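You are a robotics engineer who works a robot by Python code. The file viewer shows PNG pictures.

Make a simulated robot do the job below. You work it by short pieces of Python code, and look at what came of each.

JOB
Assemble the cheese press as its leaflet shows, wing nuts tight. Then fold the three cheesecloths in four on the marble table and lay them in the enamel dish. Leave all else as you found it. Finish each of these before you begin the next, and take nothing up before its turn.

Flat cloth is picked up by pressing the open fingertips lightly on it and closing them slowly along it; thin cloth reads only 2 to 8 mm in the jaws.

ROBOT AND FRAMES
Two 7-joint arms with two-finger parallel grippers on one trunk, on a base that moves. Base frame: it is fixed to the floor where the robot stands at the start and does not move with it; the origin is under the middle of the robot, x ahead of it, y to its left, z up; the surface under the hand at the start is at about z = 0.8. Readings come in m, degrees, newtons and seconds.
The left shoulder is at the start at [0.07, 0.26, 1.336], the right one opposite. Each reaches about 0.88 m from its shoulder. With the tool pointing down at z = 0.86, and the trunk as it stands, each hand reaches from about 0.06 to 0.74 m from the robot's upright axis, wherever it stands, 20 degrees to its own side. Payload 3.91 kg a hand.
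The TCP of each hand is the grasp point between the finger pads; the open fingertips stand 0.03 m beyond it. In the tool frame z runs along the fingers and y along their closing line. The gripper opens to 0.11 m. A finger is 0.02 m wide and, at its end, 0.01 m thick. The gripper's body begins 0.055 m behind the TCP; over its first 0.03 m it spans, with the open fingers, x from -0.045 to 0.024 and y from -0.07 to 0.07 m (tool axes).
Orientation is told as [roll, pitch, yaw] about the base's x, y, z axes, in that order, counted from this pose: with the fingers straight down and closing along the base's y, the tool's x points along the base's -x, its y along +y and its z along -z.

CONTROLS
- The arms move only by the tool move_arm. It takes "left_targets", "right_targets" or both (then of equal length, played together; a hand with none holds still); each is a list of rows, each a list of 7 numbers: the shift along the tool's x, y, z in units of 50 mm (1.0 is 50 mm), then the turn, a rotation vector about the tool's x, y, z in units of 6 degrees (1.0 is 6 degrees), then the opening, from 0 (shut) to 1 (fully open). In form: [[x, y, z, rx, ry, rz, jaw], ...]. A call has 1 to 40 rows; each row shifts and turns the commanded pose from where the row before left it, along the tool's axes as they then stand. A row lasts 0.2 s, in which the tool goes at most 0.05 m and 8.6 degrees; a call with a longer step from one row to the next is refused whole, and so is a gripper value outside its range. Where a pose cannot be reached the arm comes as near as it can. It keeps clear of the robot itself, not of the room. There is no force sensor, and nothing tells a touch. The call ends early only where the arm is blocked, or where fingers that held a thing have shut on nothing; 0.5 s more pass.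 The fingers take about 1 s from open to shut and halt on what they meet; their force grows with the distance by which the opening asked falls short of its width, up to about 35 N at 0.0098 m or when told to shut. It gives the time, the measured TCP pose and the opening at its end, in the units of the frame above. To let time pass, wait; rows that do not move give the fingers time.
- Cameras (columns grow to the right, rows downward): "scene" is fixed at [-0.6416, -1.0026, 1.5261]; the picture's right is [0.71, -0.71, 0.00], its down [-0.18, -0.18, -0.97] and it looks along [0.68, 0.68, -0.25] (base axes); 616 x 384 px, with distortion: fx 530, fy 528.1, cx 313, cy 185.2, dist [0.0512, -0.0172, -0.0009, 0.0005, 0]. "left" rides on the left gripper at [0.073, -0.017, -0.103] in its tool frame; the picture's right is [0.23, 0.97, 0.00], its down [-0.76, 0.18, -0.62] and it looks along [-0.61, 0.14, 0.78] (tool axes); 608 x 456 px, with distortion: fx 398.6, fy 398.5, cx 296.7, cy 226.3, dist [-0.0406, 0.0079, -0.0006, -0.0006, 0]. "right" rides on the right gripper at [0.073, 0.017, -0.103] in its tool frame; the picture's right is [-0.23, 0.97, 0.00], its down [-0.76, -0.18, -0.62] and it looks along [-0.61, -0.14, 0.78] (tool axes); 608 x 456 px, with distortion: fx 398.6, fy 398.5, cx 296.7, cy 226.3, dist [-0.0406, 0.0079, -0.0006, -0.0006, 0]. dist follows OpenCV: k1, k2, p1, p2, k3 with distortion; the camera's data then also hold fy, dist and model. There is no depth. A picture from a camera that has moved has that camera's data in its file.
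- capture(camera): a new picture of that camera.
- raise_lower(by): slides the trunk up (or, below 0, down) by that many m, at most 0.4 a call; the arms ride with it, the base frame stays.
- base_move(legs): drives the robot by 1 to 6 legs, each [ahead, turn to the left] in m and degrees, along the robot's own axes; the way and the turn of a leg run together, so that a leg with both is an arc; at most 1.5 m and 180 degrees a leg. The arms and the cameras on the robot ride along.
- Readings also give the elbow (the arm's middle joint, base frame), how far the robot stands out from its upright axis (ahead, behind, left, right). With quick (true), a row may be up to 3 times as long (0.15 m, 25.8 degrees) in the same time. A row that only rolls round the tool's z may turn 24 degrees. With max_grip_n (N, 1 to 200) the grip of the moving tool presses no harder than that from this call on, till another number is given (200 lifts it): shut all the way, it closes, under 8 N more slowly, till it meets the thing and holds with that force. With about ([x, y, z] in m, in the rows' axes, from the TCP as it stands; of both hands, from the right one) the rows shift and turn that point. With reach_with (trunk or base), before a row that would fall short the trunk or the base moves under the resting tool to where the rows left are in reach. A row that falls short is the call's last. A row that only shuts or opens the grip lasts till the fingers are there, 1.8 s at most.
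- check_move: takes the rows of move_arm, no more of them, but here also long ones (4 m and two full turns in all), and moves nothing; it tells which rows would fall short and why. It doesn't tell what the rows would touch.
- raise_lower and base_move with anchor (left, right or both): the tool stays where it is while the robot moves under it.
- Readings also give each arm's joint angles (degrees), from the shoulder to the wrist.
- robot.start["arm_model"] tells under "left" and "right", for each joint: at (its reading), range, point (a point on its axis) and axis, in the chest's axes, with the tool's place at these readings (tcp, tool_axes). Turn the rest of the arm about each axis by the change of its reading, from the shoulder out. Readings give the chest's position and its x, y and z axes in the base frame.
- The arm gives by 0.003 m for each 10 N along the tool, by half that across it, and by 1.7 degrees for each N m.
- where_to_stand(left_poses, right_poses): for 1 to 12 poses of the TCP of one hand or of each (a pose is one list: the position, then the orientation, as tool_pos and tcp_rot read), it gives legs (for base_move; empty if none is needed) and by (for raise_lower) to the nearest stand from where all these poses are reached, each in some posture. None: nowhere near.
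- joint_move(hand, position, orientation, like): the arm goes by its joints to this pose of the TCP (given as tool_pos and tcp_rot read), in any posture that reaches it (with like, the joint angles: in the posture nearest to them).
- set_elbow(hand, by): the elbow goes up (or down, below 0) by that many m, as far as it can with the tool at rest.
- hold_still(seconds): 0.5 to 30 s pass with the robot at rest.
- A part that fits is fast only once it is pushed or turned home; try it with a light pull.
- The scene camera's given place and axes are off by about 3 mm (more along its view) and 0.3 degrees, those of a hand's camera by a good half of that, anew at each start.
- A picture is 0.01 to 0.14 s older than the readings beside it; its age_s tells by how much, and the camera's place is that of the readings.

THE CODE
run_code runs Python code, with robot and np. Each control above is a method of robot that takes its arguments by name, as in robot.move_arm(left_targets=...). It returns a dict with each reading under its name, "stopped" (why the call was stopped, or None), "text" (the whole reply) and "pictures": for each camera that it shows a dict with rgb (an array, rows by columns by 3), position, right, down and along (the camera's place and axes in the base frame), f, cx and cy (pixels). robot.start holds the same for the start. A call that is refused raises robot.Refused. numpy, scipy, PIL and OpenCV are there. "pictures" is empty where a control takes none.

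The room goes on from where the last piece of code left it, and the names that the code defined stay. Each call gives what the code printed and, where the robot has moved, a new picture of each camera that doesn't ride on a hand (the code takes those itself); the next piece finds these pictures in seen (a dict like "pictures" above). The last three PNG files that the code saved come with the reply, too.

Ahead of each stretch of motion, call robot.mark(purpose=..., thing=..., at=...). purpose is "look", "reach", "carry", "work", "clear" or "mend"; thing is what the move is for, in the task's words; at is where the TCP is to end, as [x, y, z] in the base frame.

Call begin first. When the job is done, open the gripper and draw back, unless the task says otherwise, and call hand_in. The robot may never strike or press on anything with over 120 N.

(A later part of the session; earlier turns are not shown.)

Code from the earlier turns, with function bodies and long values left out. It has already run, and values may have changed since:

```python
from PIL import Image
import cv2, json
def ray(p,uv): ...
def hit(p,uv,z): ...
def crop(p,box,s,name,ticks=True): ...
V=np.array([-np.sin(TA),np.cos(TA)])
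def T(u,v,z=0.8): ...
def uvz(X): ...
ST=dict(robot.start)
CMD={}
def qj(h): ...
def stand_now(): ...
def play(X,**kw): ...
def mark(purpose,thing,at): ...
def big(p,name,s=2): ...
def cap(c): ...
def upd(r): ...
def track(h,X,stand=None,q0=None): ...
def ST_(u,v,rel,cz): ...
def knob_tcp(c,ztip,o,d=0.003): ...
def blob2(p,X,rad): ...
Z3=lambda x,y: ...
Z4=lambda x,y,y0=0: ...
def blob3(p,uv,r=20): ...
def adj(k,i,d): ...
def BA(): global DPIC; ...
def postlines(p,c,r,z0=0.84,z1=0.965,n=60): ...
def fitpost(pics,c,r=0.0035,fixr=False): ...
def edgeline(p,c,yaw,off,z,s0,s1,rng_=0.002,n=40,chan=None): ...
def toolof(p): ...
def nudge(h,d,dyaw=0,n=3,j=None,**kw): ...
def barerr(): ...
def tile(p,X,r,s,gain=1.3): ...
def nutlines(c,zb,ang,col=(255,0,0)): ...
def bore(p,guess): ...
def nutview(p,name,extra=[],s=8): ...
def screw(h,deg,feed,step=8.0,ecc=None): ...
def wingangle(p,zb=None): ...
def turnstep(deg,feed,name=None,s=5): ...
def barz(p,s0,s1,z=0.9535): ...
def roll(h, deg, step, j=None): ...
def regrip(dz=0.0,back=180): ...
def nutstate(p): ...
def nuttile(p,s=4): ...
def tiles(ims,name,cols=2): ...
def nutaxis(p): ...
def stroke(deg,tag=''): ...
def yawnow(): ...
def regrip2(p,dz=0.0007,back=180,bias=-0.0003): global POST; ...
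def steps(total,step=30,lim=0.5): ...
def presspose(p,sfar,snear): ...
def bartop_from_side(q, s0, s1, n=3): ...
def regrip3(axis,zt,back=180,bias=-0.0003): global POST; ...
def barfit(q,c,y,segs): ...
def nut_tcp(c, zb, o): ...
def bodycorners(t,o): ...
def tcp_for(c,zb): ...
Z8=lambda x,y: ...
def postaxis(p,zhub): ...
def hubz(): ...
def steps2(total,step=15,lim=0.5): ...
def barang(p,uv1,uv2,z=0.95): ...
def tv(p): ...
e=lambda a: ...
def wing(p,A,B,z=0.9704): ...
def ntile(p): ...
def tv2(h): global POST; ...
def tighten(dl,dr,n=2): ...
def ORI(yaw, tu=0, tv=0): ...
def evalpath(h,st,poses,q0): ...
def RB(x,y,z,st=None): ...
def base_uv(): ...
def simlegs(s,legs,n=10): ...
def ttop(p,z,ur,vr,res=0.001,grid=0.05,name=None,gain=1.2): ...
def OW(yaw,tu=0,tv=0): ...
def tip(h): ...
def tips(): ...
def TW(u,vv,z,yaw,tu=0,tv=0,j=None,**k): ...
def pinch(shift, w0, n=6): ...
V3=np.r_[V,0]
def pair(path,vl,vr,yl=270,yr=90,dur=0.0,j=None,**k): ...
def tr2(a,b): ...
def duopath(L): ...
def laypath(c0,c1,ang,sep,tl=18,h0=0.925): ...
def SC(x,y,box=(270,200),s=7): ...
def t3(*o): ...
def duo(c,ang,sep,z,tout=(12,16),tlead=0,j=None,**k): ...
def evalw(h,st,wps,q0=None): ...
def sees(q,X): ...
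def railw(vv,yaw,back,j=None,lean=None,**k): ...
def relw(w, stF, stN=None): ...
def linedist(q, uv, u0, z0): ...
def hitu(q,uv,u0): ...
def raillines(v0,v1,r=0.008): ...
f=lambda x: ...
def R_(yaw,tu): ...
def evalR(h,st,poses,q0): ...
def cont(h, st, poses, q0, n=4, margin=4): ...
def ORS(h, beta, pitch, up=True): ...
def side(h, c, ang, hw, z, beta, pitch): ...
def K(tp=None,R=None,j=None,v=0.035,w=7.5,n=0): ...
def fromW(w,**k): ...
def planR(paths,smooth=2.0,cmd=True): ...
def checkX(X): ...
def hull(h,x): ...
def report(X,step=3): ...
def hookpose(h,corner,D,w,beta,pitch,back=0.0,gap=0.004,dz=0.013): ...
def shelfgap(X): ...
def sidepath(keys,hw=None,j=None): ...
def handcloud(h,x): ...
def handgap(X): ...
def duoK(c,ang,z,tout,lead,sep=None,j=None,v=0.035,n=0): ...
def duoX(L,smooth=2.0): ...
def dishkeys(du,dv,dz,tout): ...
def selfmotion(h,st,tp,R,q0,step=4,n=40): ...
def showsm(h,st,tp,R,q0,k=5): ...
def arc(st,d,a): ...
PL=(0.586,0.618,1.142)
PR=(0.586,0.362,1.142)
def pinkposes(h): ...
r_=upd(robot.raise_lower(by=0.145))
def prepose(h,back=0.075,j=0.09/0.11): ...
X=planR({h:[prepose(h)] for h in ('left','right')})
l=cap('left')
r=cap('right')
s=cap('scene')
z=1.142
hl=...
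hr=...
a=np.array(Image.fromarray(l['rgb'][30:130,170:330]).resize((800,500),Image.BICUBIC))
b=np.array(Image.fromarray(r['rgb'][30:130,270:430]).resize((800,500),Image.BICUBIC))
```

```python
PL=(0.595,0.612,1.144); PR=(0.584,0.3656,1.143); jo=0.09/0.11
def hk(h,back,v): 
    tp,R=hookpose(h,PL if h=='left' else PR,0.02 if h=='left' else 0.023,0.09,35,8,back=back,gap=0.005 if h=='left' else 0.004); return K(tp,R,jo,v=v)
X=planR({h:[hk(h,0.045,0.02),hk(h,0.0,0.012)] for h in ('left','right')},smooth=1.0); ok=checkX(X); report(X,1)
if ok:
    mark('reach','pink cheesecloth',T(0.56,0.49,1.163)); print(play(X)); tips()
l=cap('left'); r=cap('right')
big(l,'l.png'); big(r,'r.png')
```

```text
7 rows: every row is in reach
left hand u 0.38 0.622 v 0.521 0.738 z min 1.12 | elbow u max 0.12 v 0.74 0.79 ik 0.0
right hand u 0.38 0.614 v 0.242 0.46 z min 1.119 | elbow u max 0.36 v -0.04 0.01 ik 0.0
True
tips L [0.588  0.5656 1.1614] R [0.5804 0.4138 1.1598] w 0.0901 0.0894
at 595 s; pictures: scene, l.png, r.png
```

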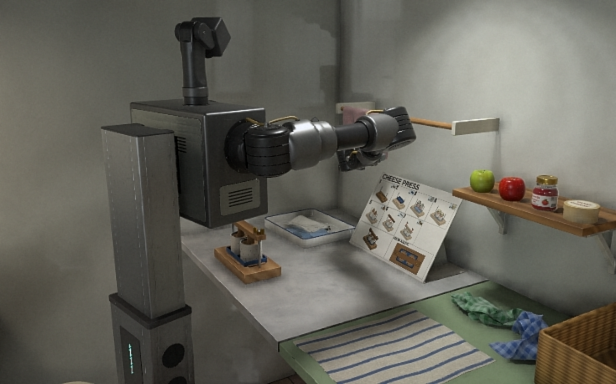

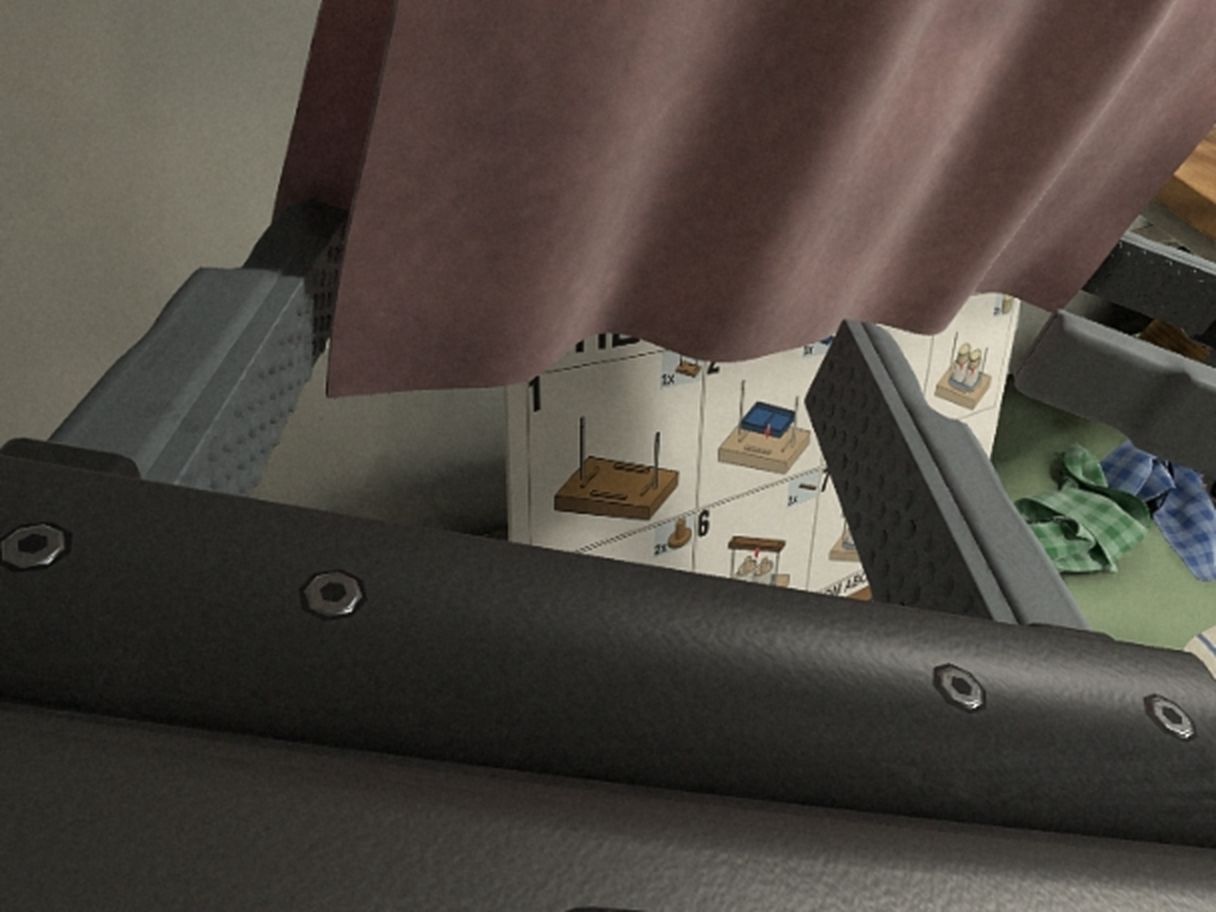

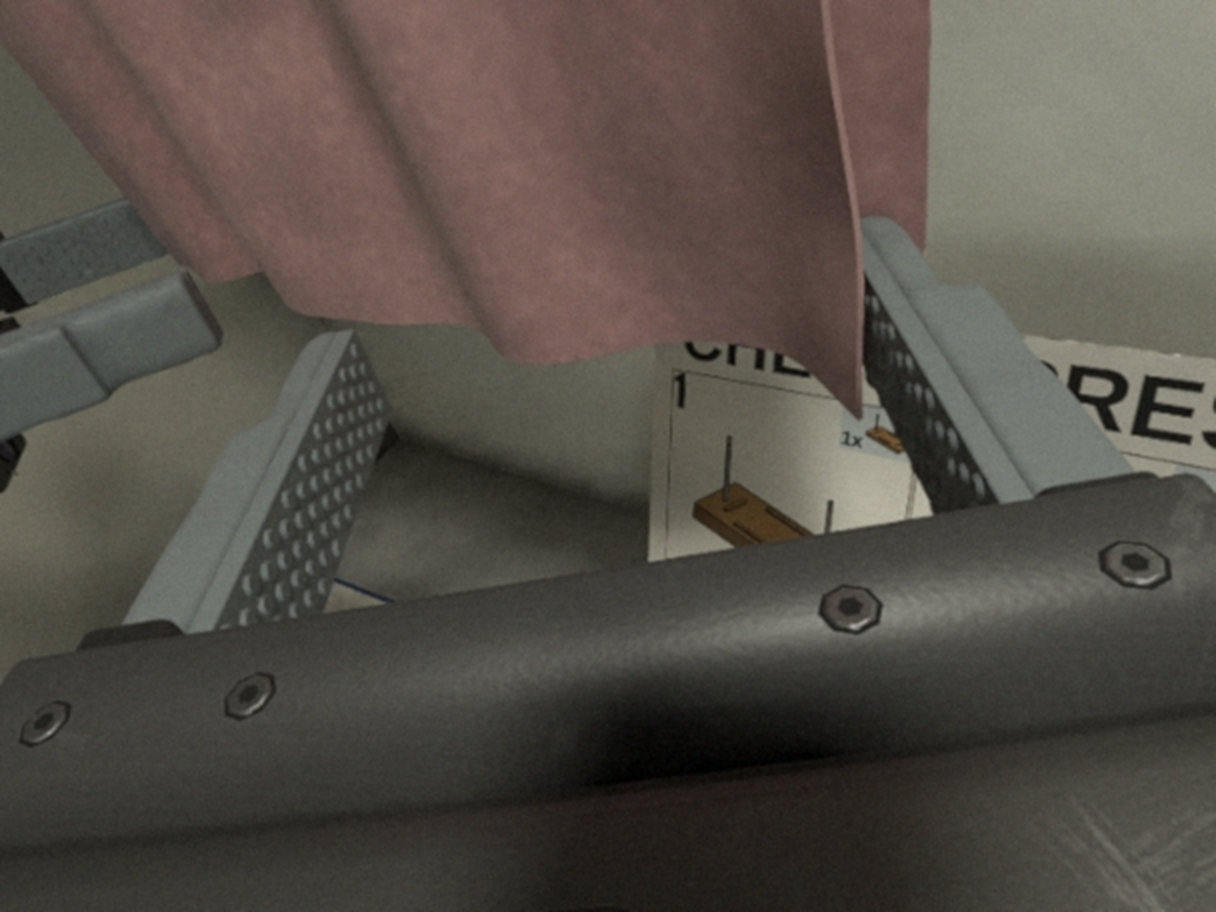

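```python
print(pinch({'left':0.026*V3,'right':-0.027*V3},0.09,8)); tips()
l=cap('left'); r=cap('right')
Image.fromarray(np.hstack([l['rgb'],r['rgb']])).save('l.png')
```

```text
True
tips L [0.5886 0.5915 1.1615] R [0.5802 0.3871 1.1599] w 0.002 0.002
at 598 s; pictures: scene, l.png
```

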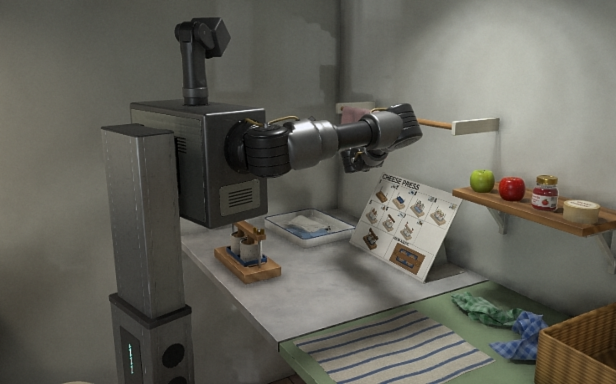

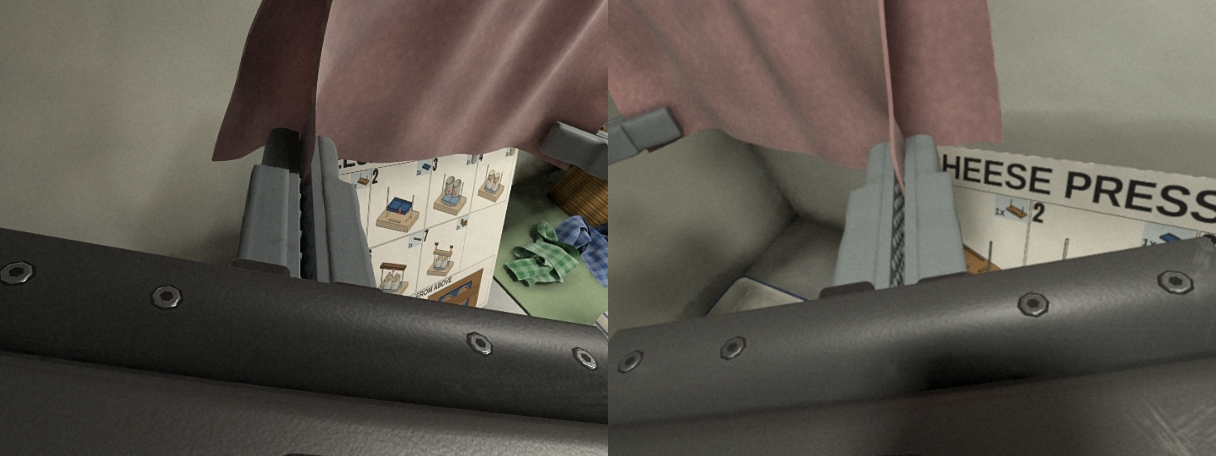

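```python
HW=0.104
keys=[((0.53,0.489),0,1.175,36,22,0.025),((0.44,0.475),2,1.30,36,55,0.035),((0.35,0.45),4,1.44,35,78,0.035),((0.295,0.42),6,1.455,35,82,0.025)]
X=planR(sidepath(keys),smooth=2.0); ok=checkX(X); report(X,1)
s0=stand_now(); stP=(s0[0],s0[1],s0[2],1.155)
C=np.array([0.36,0.25]); A=e(9)
for h in X:
    q=track(h,X[h])[-1][0]; print(h,q.round(0))
    P=[side(h,c,9,HW,z,be,pi_) for c,z,be,pi_ in [(C-0.09*A+[0,0.09],1.2,35,85),(C-0.10*A,1.108,35,88),(C+0.095*A,0.945,35,80),(C-0.06*A,0.82,35,90)]]
    i=0 if h=='left' else 1
    P+=[(uvz(k[i]['tp']),k[i]['R']) for k in [duoK(C-0.01*A,9,0.801,(16,12),0),duoK(C+[0.06,0.03],72,0.945,(7,21),-30),duoK(C+[-0.02,0.08],72,0.82,(7,21),-18),duoK([0.386,0.33],72,0.985,(7,21),-10)]]
    evalR(h,stP,P,q)
```

```text
17 rows: every row is in reach
left hand u 0.219 0.596 v 0.509 0.718 z min 1.12 | elbow u max 0.12 v 0.68 0.78 ik 0.0
right hand u 0.244 0.588 v 0.188 0.396 z min 1.119 | elbow u max 0.36 v -0.05 -0.01 ik 0.0
left [ 153.   32. -126.   82.  -51.   72.  -26.]
   l ok  [139, 39, -105, 110, -47, 45, 1] el [-0.    0.74  1.38] J5 [0.16 0.57 1.42] J6 [0.22 0.55 1.38]
   l ok  [128, 30, -102, 121, -39, 27, 14] el [0.07 0.71 1.36] J5 [0.18 0.5  1.34] J6 [0.22 0.46 1.29]
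   l ok  [106, 18, -116, 86, -33, 22, -18] el [0.17 0.66 1.25] J5 [0.34 0.51 1.18] J6 [0.39 0.49 1.12]
   l ok  [95, 24, -118, 110, -30, 3, -13] el [0.16 0.7  1.17] J5 [0.25 0.51 1.06] J6 [0.26 0.47 1.  ]
   l 0.049 [96, -20, -130, 49, -60, 48, -19] el [0.22 0.42 1.17] J5 [0.4  0.29 1.08] J6 [0.43 0.31 1.02]
   l ok  [99, 12, -94, 93, -62, -9, 48] el [0.2  0.62 1.21] J5 [0.32 0.42 1.2 ] J6 [0.34 0.4  1.13]
   l ok  [89, 18, -100, 100, -63, -12, 47] el [0.18 0.66 1.14] J5 [0.3  0.46 1.1 ] J6 [0.3  0.43 1.03]
   l ok  [107, 9, -96, 79, -77, 16, 40] el [0.19 0.6  1.26] J5 [0.35 0.43 1.27] J6 [0.38 0.42 1.2 ]
right [131.  19. -71.  87. -83.  33.   4.]
   r ok  [117, 37, -64, 117, -78, 32, 13] el [ 0.3  -0.16  1.31] J5 [0.26 0.04 1.42] J6 [0.29 0.1  1.38]
   r ok  [106, 55, -62, 132, -75, 32, 10] el [ 0.27 -0.25  1.23] J5 [ 0.26 -0.04  1.34] J6 [0.29 0.01 1.29]
   r ok  [86, 47, -76, 97, -67, 11, -35] el [ 0.31 -0.2   1.14] J5 [ 0.44 -0.01  1.19] J6 [0.46 0.03 1.12]
   r ok  [67, 55, -78, 121, -58, -1, -25] el [ 0.27 -0.25  1.07] J5 [ 0.34 -0.03  1.06] J6 [0.34 0.01 1.  ]
   r ok  [91, 9, -106, 119, -81, -17, 25] el [0.35 0.04 1.15] J5 [0.25 0.24 1.09] J6 [0.25 0.23 1.02]
   r ok  [111, 17, -109, 126, -78, -26, -38] el [ 0.34 -0.02  1.28] J5 [0.26 0.19 1.2 ] J6 [0.28 0.18 1.12]
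   r ok  [95, 9, -112, 123, -72, -35, -35] el [0.35 0.04 1.18] J5 [0.24 0.23 1.09] J6 [0.23 0.22 1.01]
   r ok  [112, 21, -99, 117, -70, -3, -50] el [ 0.33 -0.04  1.29] J5 [0.29 0.19 1.26] J6 [0.31 0.21 1.19]
at 598 s; pictures: scene
```

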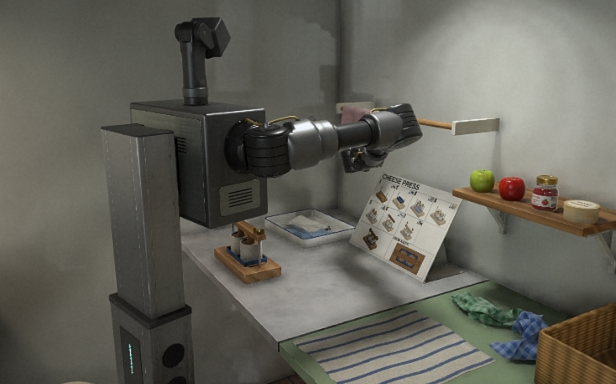

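```python
for cz in (1.155,1.13):
  stP=(s0[0],s0[1],s0[2],cz)
  for Cc,to in [((0.35,0.255),(10,18)),((0.35,0.255),(7,21)),((0.36,0.255),(7,21))]:
    print(cz,Cc,to); Cc=np.array(Cc)
    for i,h in enumerate(('left','right')):
        k=duoK(Cc-0.01*e(8),8,0.801,to,0)[i]
        evalR(h,stP,[(uvz(k['tp']),k['R'])],[95,10,-118,90,-40,10,-10] if i==0 else [80,30,-90,120,-65,-10,0])
```

```text
1.155 (0.35, 0.255) (10, 18)
   l 0.028 [91, -20, -117, 45, -75, 30, -30] el [0.22 0.42 1.15] J5 [0.4  0.27 1.09] J6 [0.41 0.29 1.02]
   r ok  [94, 3, -112, 123, -80, -23, 37] el [0.34 0.08 1.17] J5 [0.21 0.25 1.09] J6 [0.21 0.24 1.01]
1.155 (0.35, 0.255) (7, 21)
   l 0.015 [91, -20, -114, 46, -73, 23, -28] el [0.22 0.42 1.15] J5 [0.39 0.27 1.09] J6 [0.41 0.28 1.02]
   r ok  [96, 0, -115, 124, -80, -25, 42] el [0.34 0.1  1.18] J5 [0.2  0.26 1.08] J6 [0.2  0.23 1.01]
1.155 (0.36, 0.255) (7, 21)
   l 0.034 [89, -20, -110, 40, -80, 22, -35] el [0.22 0.41 1.14] J5 [0.4  0.28 1.09] J6 [0.42 0.29 1.02]
   r ok  [95, 2, -114, 123, -80, -25, 39] el [0.34 0.09 1.18] J5 [0.21 0.25 1.08] J6 [0.21 0.23 1.01]
1.13 (0.35, 0.255) (10, 18)
   l 0.027 [94, -20, -116, 45, -76, 32, -30] el [0.22 0.42 1.14] J5 [0.4  0.27 1.09] J6 [0.42 0.29 1.02]
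   r ok  [98, 3, -111, 125, -80, -19, 39] el [0.34 0.08 1.17] J5 [0.21 0.25 1.09] J6 [0.21 0.24 1.01]
1.13 (0.35, 0.255) (7, 21)
   l 0.014 [95, -20, -114, 48, -73, 26, -26] el [0.22 0.42 1.15] J5 [0.39 0.26 1.09] J6 [0.41 0.28 1.02]
   r ok  [99, 1, -113, 127, -80, -22, 43] el [0.34 0.09 1.18] J5 [0.19 0.25 1.08] J6 [0.2  0.23 1.01]
1.13 (0.36, 0.255) (7, 21)
   l 0.029 [92, -20, -111, 42, -80, 25, -33] el [0.22 0.41 1.13] J5 [0.4  0.27 1.09] J6 [0.42 0.29 1.02]
   r ok  [99, 2, -113, 125, -80, -22, 40] el [0.34 0.09 1.18] J5 [0.2  0.25 1.08] J6 [0.21 0.23 1.01]
at 598 s; pictures: none, as the robot has not moved
```

```python
mark('carry','pink cheesecloth',T(0.295,0.42,1.48))
print(play(X)); tips()
l=cap('left'); r=cap('right'); s=cap('scene')
Image.fromarray(np.hstack([l['rgb'],r['rgb']])).save('l.png'); crop(s,(260,40,420,200),5,'s.png')
```

```text
True
tips L [0.2832 0.5236 1.4561] R [0.3041 0.3158 1.4553] w 0.002 0.002
at 602 s; pictures: scene, l.png, s.png
```

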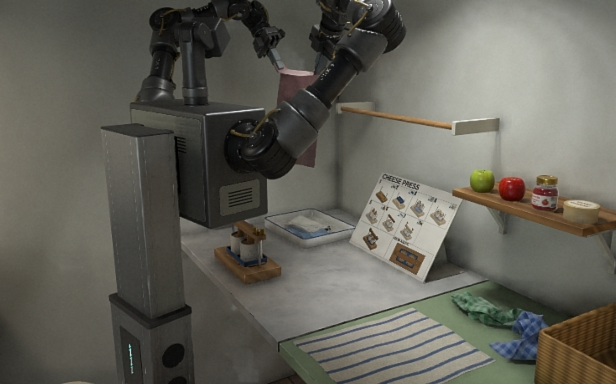

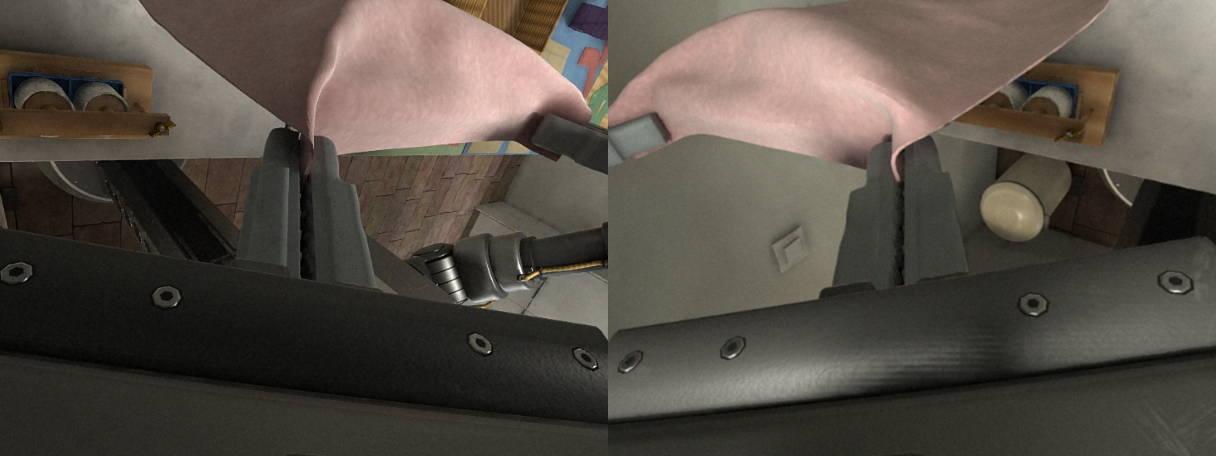

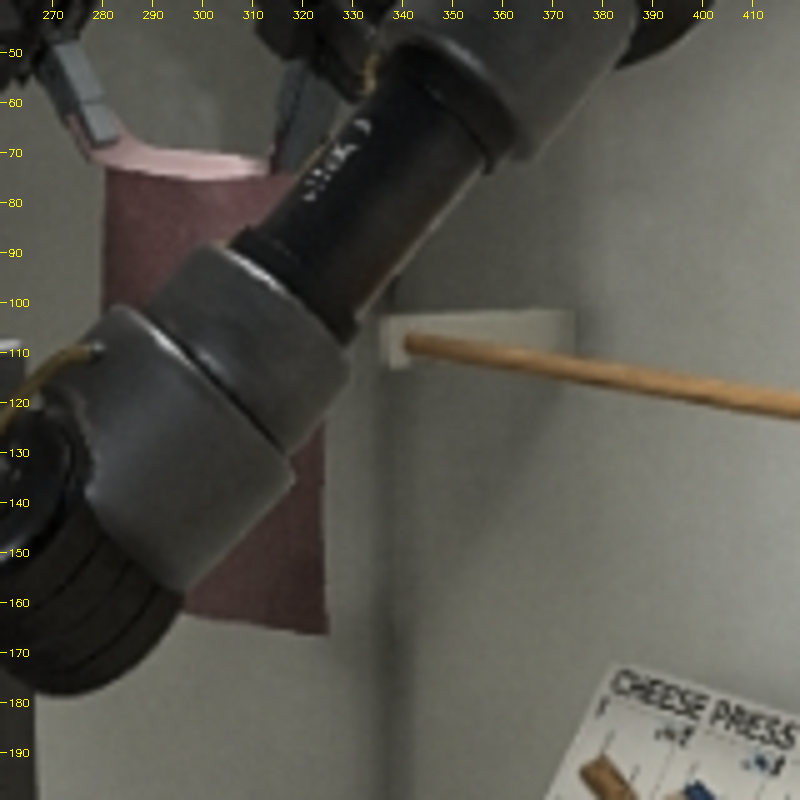

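```python
d=ray(s,(325,166.3)); o=np.array(s['position'])
for vv in (0.28,0.29,0.30):
    t=(vv-uvz(o)[1])/(d[:2]@V); print(uvz(o+t*d))
b0=tuple(base_uv())
for dd,aa in [(0.057,-7.5),(0.065,-7.5)]:
  st=arc(b0,dd,aa); print(np.round(st,3)); stP=ST_(*st,1.155); C=np.array([0.355,0.235]); A=e(8)
  for i,h in enumerate(('left','right')):
    P=[side(h,c,8,HW,z,be,pi_) for c,z,be,pi_ in [(C-0.03*A+[0,0.09],1.25,35,85),(C-0.10*A,1.108,35,88),(C+0.095*A,0.945,35,80),(C-0.06*A,0.82,35,90)]]
    P+=[(uvz(k[i]['tp']),k[i]['R']) for k in [duoK(C-0.008*A,8,0.801,(14,14),0),duoK(C+[0.06,0.03],66,0.945,(7,21),-30),duoK(C+[-0.02,0.085],66,0.82,(7,21),-18),duoK([0.386,0.30],66,0.985,(7,21),-10)]]
    evalR(h,stP,P,qj(h))
```

```text
[0.3107 0.28   1.1719]
[0.3169 0.29   1.1693]
[0.323  0.3    1.1667]
[-0.101  0.217  7.1  ]
   l ok  [145, 44, -102, 109, -56, 50, 2] el [0.08 0.75 1.39] J5 [0.21 0.57 1.46] J6 [0.28 0.55 1.43]
   l ok  [130, 39, -96, 138, -43, 21, 29] el [0.15 0.73 1.36] J5 [0.18 0.5  1.34] J6 [0.22 0.45 1.29]
   l ok  [105, 33, -109, 108, -40, 8, -12] el [0.24 0.7  1.23] J5 [0.36 0.51 1.18] J6 [0.39 0.47 1.12]
   l ok  [90, 35, -114, 128, -35, -12, -8] el [0.24 0.72 1.14] J5 [0.27 0.5  1.06] J6 [0.26 0.45 1.  ]
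   l ok  [98, -14, -126, 64, -60, 37, -8] el [0.31 0.41 1.19] J5 [0.43 0.24 1.09] J6 [0.46 0.25 1.01]
   l ok  [104, 22, -100, 113, -60, -13, 59] el [0.27 0.64 1.24] J5 [0.33 0.41 1.21] J6 [0.35 0.39 1.13]
   l ok  [93, 26, -107, 120, -59, -17, 58] el [0.27 0.67 1.17] J5 [0.31 0.45 1.1 ] J6 [0.31 0.43 1.03]
   l ok  [112, 19, -100, 103, -70, 16, 56] el [0.26 0.62 1.29] J5 [0.36 0.4  1.27] J6 [0.39 0.4  1.2 ]
   r ok  [131, 32, -82, 105, -64, 41, 8] el [ 0.27 -0.17  1.38] J5 [0.29 0.04 1.47] J6 [0.34 0.09 1.43]
   r ok  [119, 53, -79, 138, -58, 32, 17] el [ 0.25 -0.29  1.28] J5 [ 0.25 -0.06  1.33] J6 [ 0.28 -0.01  1.29]
   r ok  [95, 44, -92, 107, -54, 12, -26] el [ 0.32 -0.23  1.18] J5 [ 0.43 -0.03  1.19] J6 [0.45 0.02 1.12]
   r ok  [79, 51, -97, 127, -48, -4, -20] el [ 0.29 -0.27  1.1 ] J5 [ 0.34 -0.05  1.06] J6 [ 0.33 -0.    1.  ]
   r ok  [93, -2, -109, 125, -81, -20, 36] el [0.37 0.06 1.17] J5 [0.24 0.23 1.09] J6 [0.23 0.22 1.01]
   r ok  [115, 2, -110, 132, -80, -24, -18] el [0.34 0.02 1.31] J5 [0.24 0.2  1.19] J6 [0.26 0.18 1.12]
   r ok  [99, -8, -116, 127, -76, -34, -14] el [0.36 0.09 1.2 ] J5 [0.21 0.24 1.09] J6 [0.22 0.22 1.01]
   r ok  [116, 13, -98, 126, -69, -4, -35] el [ 0.35 -0.05  1.31] J5 [0.28 0.17 1.26] J6 [0.3  0.19 1.19]
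[-0.093  0.219  7.1  ]
   l ok  [145, 45, -101, 111, -56, 50, 4] el [0.08 0.75 1.39] J5 [0.21 0.57 1.46] J6 [0.28 0.55 1.43]
   l ok  [131, 39, -96, 139, -42, 21, 30] el [0.15 0.73 1.36] J5 [0.19 0.5  1.34] J6 [0.22 0.45 1.29]
   l ok  [105, 33, -109, 110, -40, 7, -12] el [0.24 0.71 1.23] J5 [0.36 0.51 1.18] J6 [0.39 0.47 1.12]
   l ok  [90, 35, -114, 129, -35, -14, -7] el [0.24 0.72 1.14] J5 [0.27 0.5  1.06] J6 [0.26 0.45 1.  ]
   l ok  [98, -14, -125, 66, -60, 35, -6] el [0.32 0.42 1.19] J5 [0.43 0.24 1.09] J6 [0.46 0.25 1.01]
   l ok  [104, 22, -100, 115, -59, -13, 61] el [0.28 0.64 1.24] J5 [0.33 0.41 1.21] J6 [0.35 0.39 1.13]
   l ok  [94, 26, -108, 121, -59, -18, 59] el [0.28 0.67 1.17] J5 [0.31 0.45 1.1 ] J6 [0.31 0.43 1.03]
   l ok  [113, 19, -101, 105, -70, 16, 58] el [0.27 0.62 1.29] J5 [0.36 0.41 1.27] J6 [0.39 0.4  1.2 ]
   r ok  [132, 32, -81, 107, -64, 41, 9] el [ 0.28 -0.17  1.38] J5 [0.29 0.04 1.47] J6 [0.34 0.09 1.43]
   r ok  [119, 54, -78, 140, -58, 32, 18] el [ 0.26 -0.29  1.28] J5 [ 0.25 -0.06  1.33] J6 [ 0.28 -0.01  1.29]
   r ok  [95, 44, -91, 108, -55, 11, -25] el [ 0.33 -0.24  1.18] J5 [ 0.43 -0.03  1.19] J6 [0.45 0.02 1.12]
   r ok  [79, 51, -97, 129, -48, -5, -20] el [ 0.3  -0.27  1.1 ] J5 [ 0.34 -0.05  1.06] J6 [ 0.33 -0.    1.  ]
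   r ok  [93, -3, -110, 126, -81, -20, 39] el [0.38 0.06 1.17] J5 [0.23 0.24 1.09] J6 [0.23 0.22 1.01]
   r ok  [116, 1, -111, 134, -80, -24, -16] el [0.35 0.03 1.31] J5 [0.24 0.2  1.19] J6 [0.26 0.18 1.12]
   r ok  [99, -9, -116, 129, -76, -34, -11] el [0.36 0.1  1.2 ] J5 [0.21 0.24 1.09] J6 [0.22 0.22 1.01]
   r ok  [116, 13, -99, 127, -69, -4, -33] el [ 0.35 -0.04  1.32] J5 [0.28 0.17 1.26] J6 [0.3  0.19 1.19]
at 602 s; pictures: none, as the robot has not moved
```

```python
C=np.array([0.357,0.238]); A=e(8)
mark('carry','pink cheesecloth',T(*(C-0.10*A),1.128))
r_=upd(robot.base_move(legs=[[0.057,-7.5]])); CMD.clear(); print(r_['stopped'],base_uv()); tips()
r_=upd(robot.raise_lower(by=-0.145)); CMD.clear(); print(r_['stopped'],stand_now()); tips()
keys=[(C-0.097*A+[0,0.01],8,1.15,35,87,0.035),(C-0.10*A,8,1.102,35,88,0.02),(C-0.055*A,8,1.066,35,88,0.018),(C+0.095*A,8,0.942,35,80,0.022)]
X=planR(sidepath(keys),smooth=2.0)
ok=checkX(X); report(X,2); print(shelfgap(X['right']), hull('right',X['right'][-1]).round(3)[12:16])
```

```text
None [-0.1002  0.223   6.8   ]
tips L [0.3836 0.473  1.4527] R [0.3773 0.2645 1.4519] w 0.002 0.002
None (0.1106, 0.1545, -8.2, 1.1552)
tips L [0.3761 0.4741 1.3106] R [0.3696 0.2655 1.3095] w 0.002 0.002
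24 rows: every row is in reach
left hand u 0.181 0.51 v 0.313 0.598 z min 0.935 | elbow u max 0.24 v 0.69 0.75 ik 0.0
right hand u 0.224 0.568 v -0.006 0.275 z min 0.935 | elbow u max 0.32 v -0.28 -0.11 ik 0.0
[0.101  0.1596] [[0.56  0.086 1.065]
 [0.558 0.066 1.093]
 [0.568 0.058 1.045]
 [0.565 0.038 1.074]]
at 607 s; pictures: scene
```

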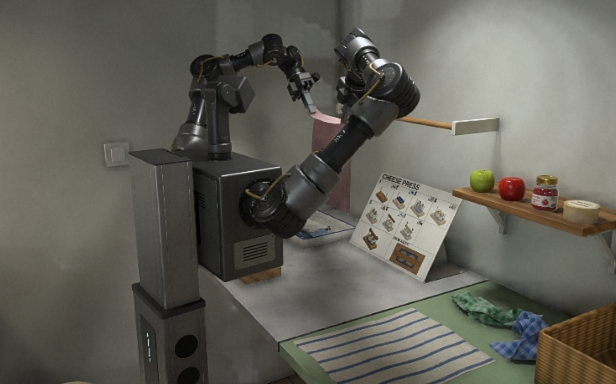

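```python
mark('work','pink cheesecloth',T(*(C+0.095*A),0.972))
print(play(X)); tips()
s=cap('scene'); l=cap('left'); r=cap('right')
Image.fromarray(np.hstack([l['rgb'],r['rgb']])).save('l.png')
crop(s,(260,210,420,320),6,'s.png')
a=ttop(l,0.802,(0.2,0.55),(0.05,0.45),0.0008); b=ttop(r,0.802,(0.2,0.55),(0.05,0.45),0.0008); c=ttop(s,0.802,(0.2,0.55),(0.05,0.45),0.0008)
Image.fromarray(np.hstack([a,b,c])).save('r.png')
```

```text
True
tips L [0.436  0.3534 0.9416] R [0.4657 0.1474 0.9418] w 0.002 0.002
at 612 s; pictures: scene, l.png, s.png, r.png
```

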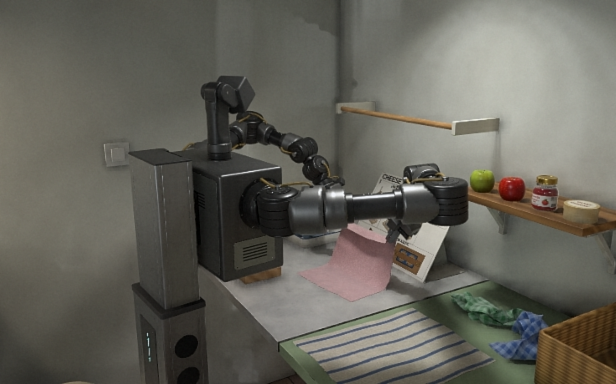

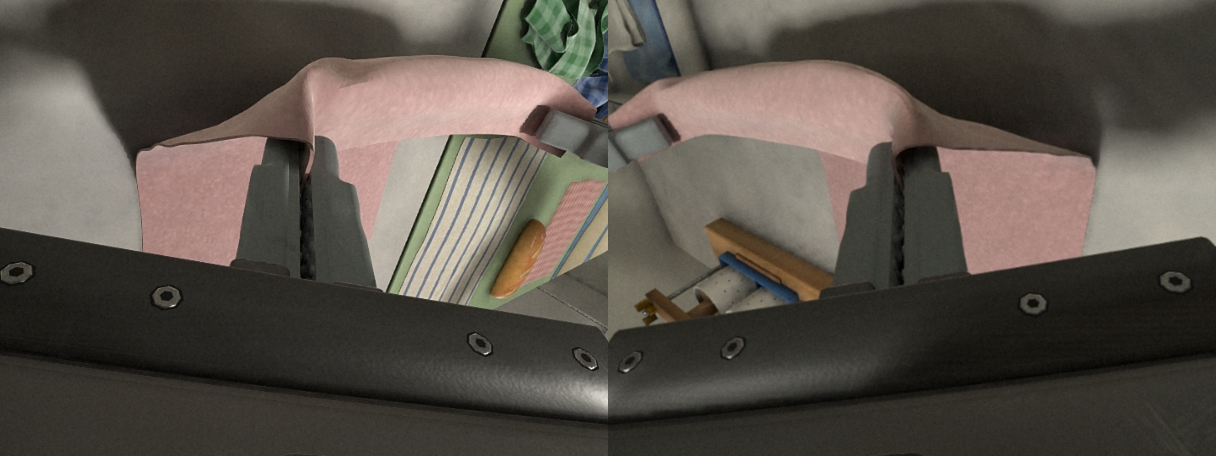

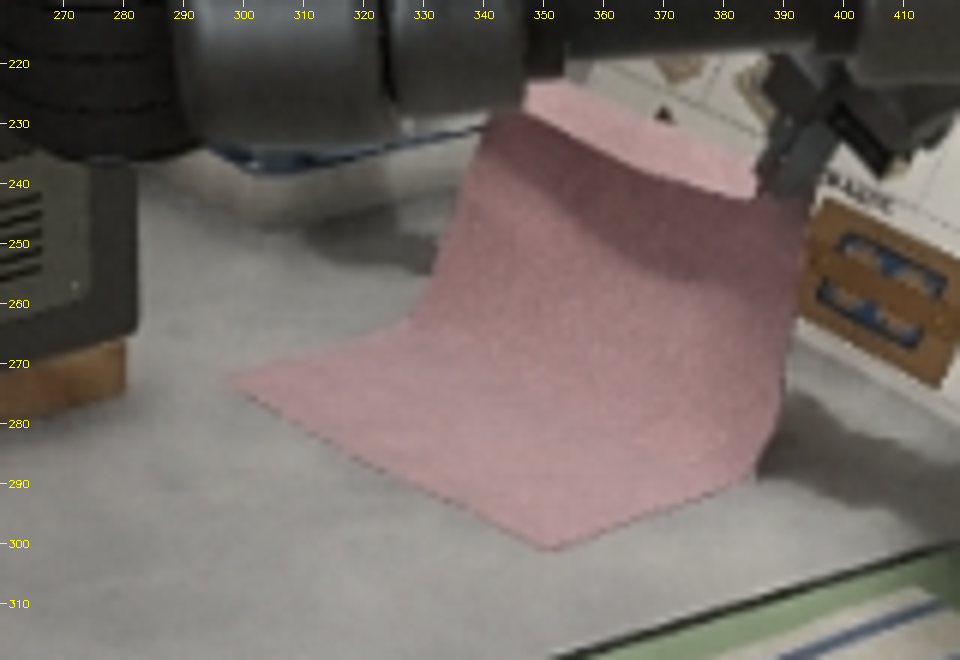

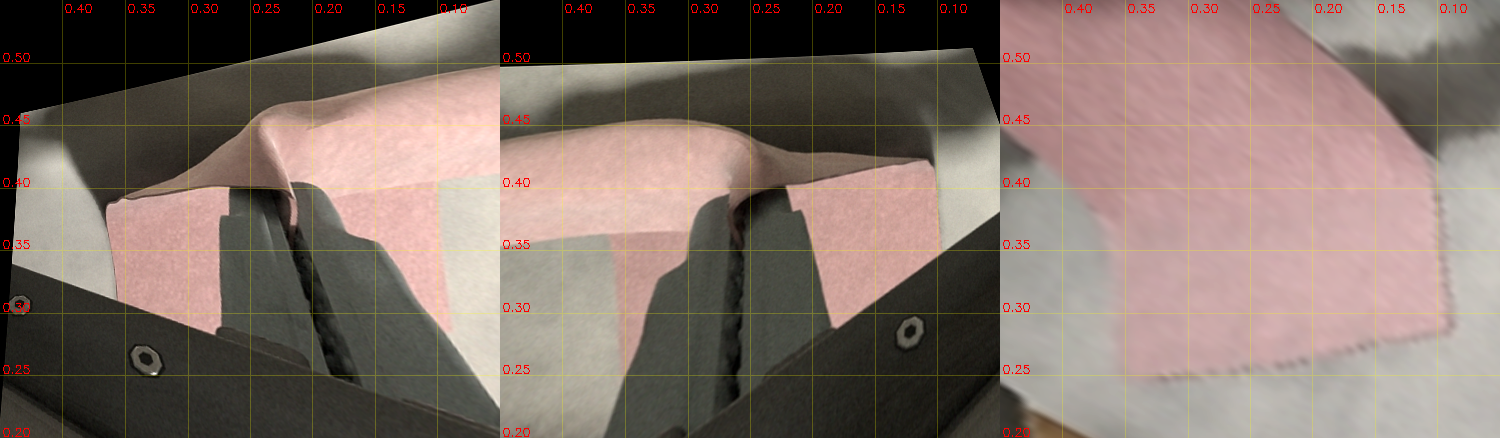

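```python
Hm=np.array([0.266,0.2205]); AN=7.8; A=e(AN); c1=Hm+0.027*A
keys=[(Hm+0.105*A,AN,0.885,35,86,0.028),(Hm+0.036*A,AN,0.832,35,90,0.02),(c1,AN,0.818,35,90,0.012)]
X=planR(sidepath(keys),smooth=2.0)
ok=checkX(X); report(X,2)
if ok:
    mark('work','pink cheesecloth',T(*c1,0.843)); print(play(X)); tips()
s=cap('scene'); l=cap('left'); r=cap('right')
Image.fromarray(np.hstack([l['rgb'],r['rgb']])).save('l.png')
crop(s,(260,220,420,320),6,'s.png')
a=ttop(l,0.806,(0.2,0.42),(0.05,0.42),0.0007); b=ttop(r,0.806,(0.2,0.42),(0.05,0.42),0.0007)
Image.fromarray(np.hstack([a,b])).save('r.png')
```

```text
12 rows: every row is in reach
left hand u 0.217 0.51 v 0.313 0.488 z min 0.812 | elbow u max 0.25 v 0.7 0.71 ik 0.0
right hand u 0.261 0.568 v -0.007 0.158 z min 0.812 | elbow u max 0.32 v -0.27 -0.23 ik 0.0
True
tips L [0.2781 0.3273 0.8178] R [0.307  0.1207 0.8178] w 0.002 0.002
at 615 s; pictures: scene, l.png, s.png, r.png
```

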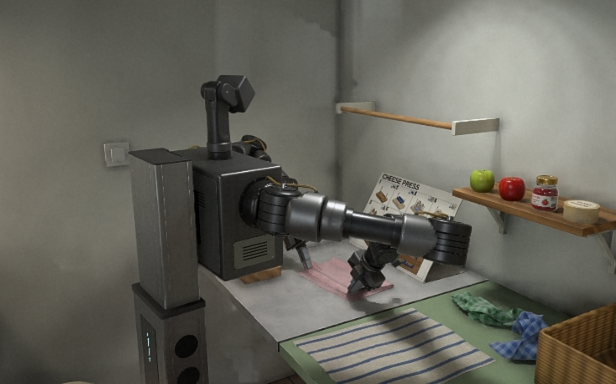

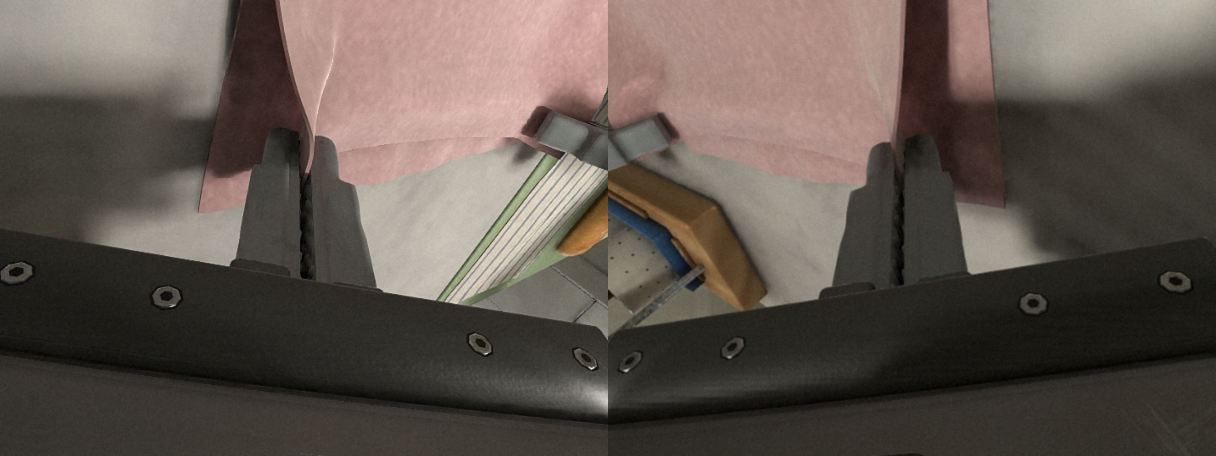

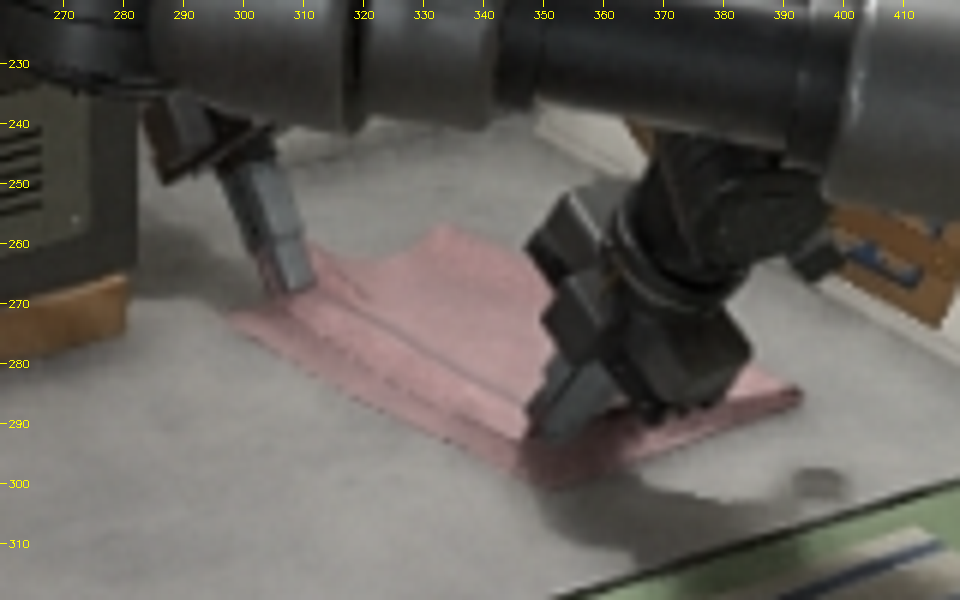

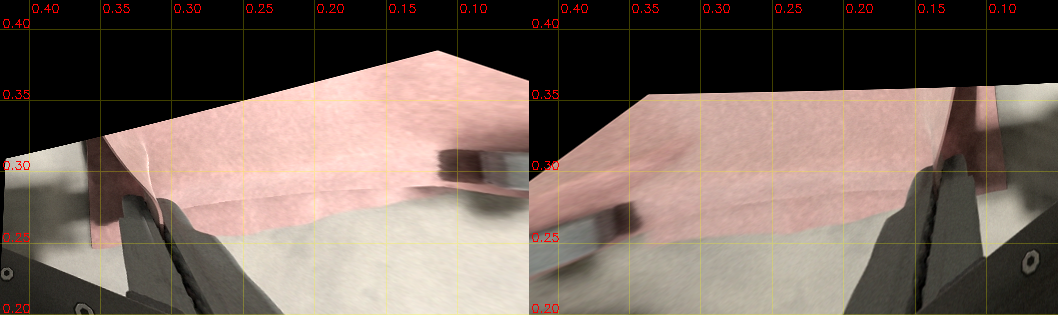

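```python
c1=Hm+0.022*A
P={h:[K(*side(h,c1,AN,HW+0.001,0.818,35,90),0.0,n=1),K(*side(h,c1,AN,HW+0.004,0.819,35,90),0.2,n=3),K(*side(h,c1,AN,HW+0.037,0.828,35,90),0.25,v=0.018),K(*side(h,c1+0.025*A,AN,HW+0.035,0.875,25,90),0.4,v=0.025)] for h in ('left','right')}
X=planR(P,smooth=0.5); ok=checkX(X); report(X); print(X['left'][:,6].round(3))
if ok:
    mark('clear','pink cheesecloth',T(*c1,0.90)); print(play(X)); tips()
s=cap('scene'); l=cap('left'); r=cap('right')
Image.fromarray(np.hstack([l['rgb'],r['rgb']])).save('l.png')
crop(s,(260,220,420,320),6,'s.png')
a=ttop(l,0.804,(0.2,0.5),(0.05,0.42),0.0007); b=ttop(r,0.804,(0.2,0.5),(0.05,0.42),0.0007); c=ttop(s,0.812,(0.2,0.5),(0.05,0.42),0.0007)
Image.fromarray(np.hstack([a,b,c])).save('r.png')
```

```text
9 rows: every row is in reach
left hand u 0.208 0.39 v 0.313 0.495 z min 0.808 | elbow u max 0.25 v 0.7 0.74 ik 0.0
right hand u 0.256 0.449 v -0.041 0.134 z min 0.808 | elbow u max 0.3 v -0.3 -0.26 ik 0.0
[0.    0.    0.044 0.107 0.17  0.213 0.238 0.284 0.35  0.4  ]
True
tips L [0.293  0.3649 0.8748] R [0.3322 0.0884 0.8756] w 0.0439 0.0439
at 617 s; pictures: scene, l.png, s.png, r.png
```

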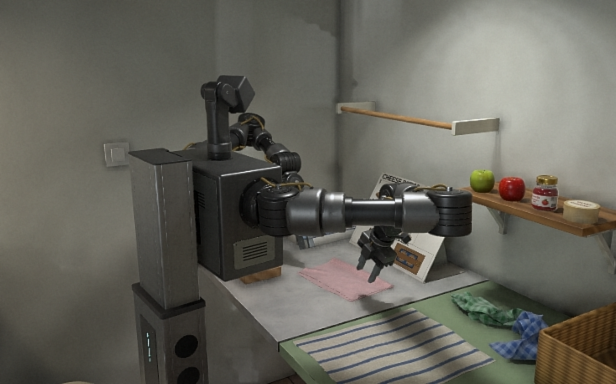

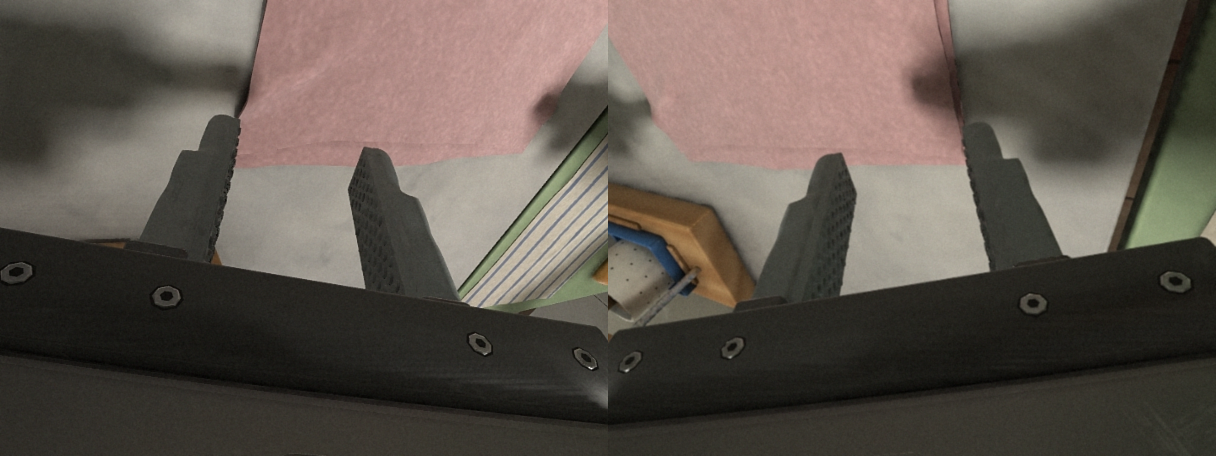

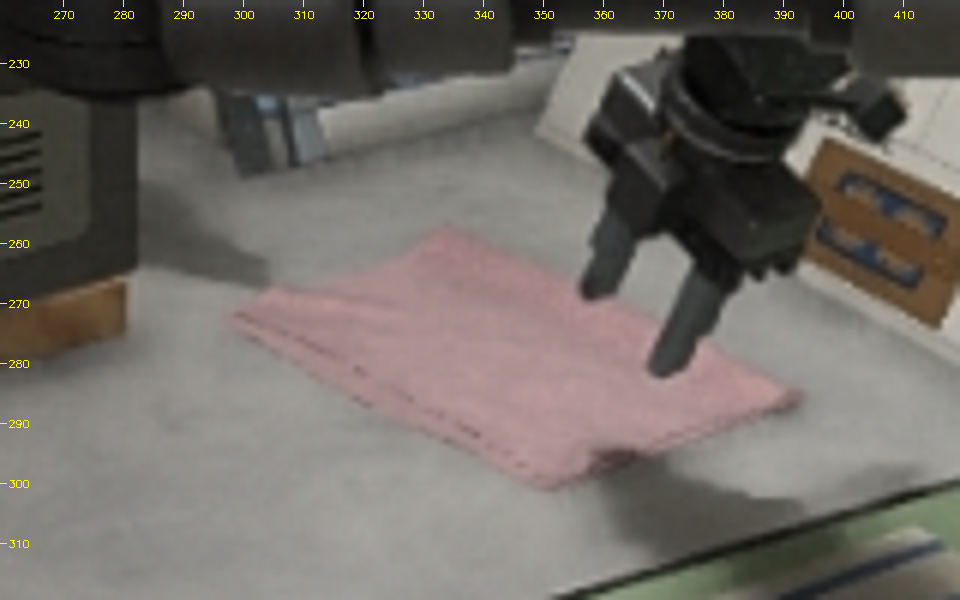

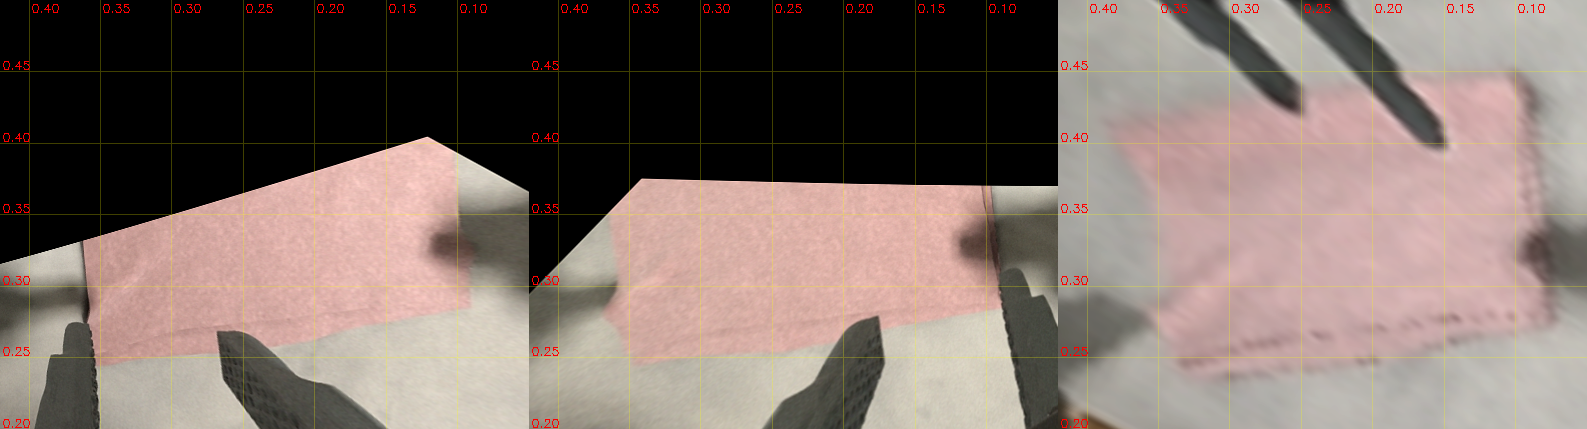

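```python
def enh(im): 
    g=im.astype(float); m=cv2.GaussianBlur(g,(0,0),12); return np.clip(m*0.85+(g-m)*3,0,255).astype(np.uint8)
a=ttop(l,0.804,(0.23,0.33),(0.07,0.38),0.00025,grid=0.02,gain=1.0); b=ttop(r,0.804,(0.23,0.33),(0.07,0.38),0.00025,grid=0.02,gain=1.0)
Image.fromarray(np.vstack([enh(a),enh(b)])).save('r.png')
for uv,z in [((333.5,257.3),0.815),((393,285),0.81),((297,272.5),0.802),((350.8,301),0.802)]: print(uv,z,uvz(hit(s,uv,z)))
```

```text
(333.5, 257.3) 0.815 [0.4063 0.3761 0.815 ]
(393, 285) 0.81 [0.4525 0.1025 0.81  ]
(297, 272.5) 0.802 [0.2474 0.3517 0.802 ]
(350.8, 301) 0.802 [0.287  0.0914 0.802 ]
at 617 s; pictures: r.png
```

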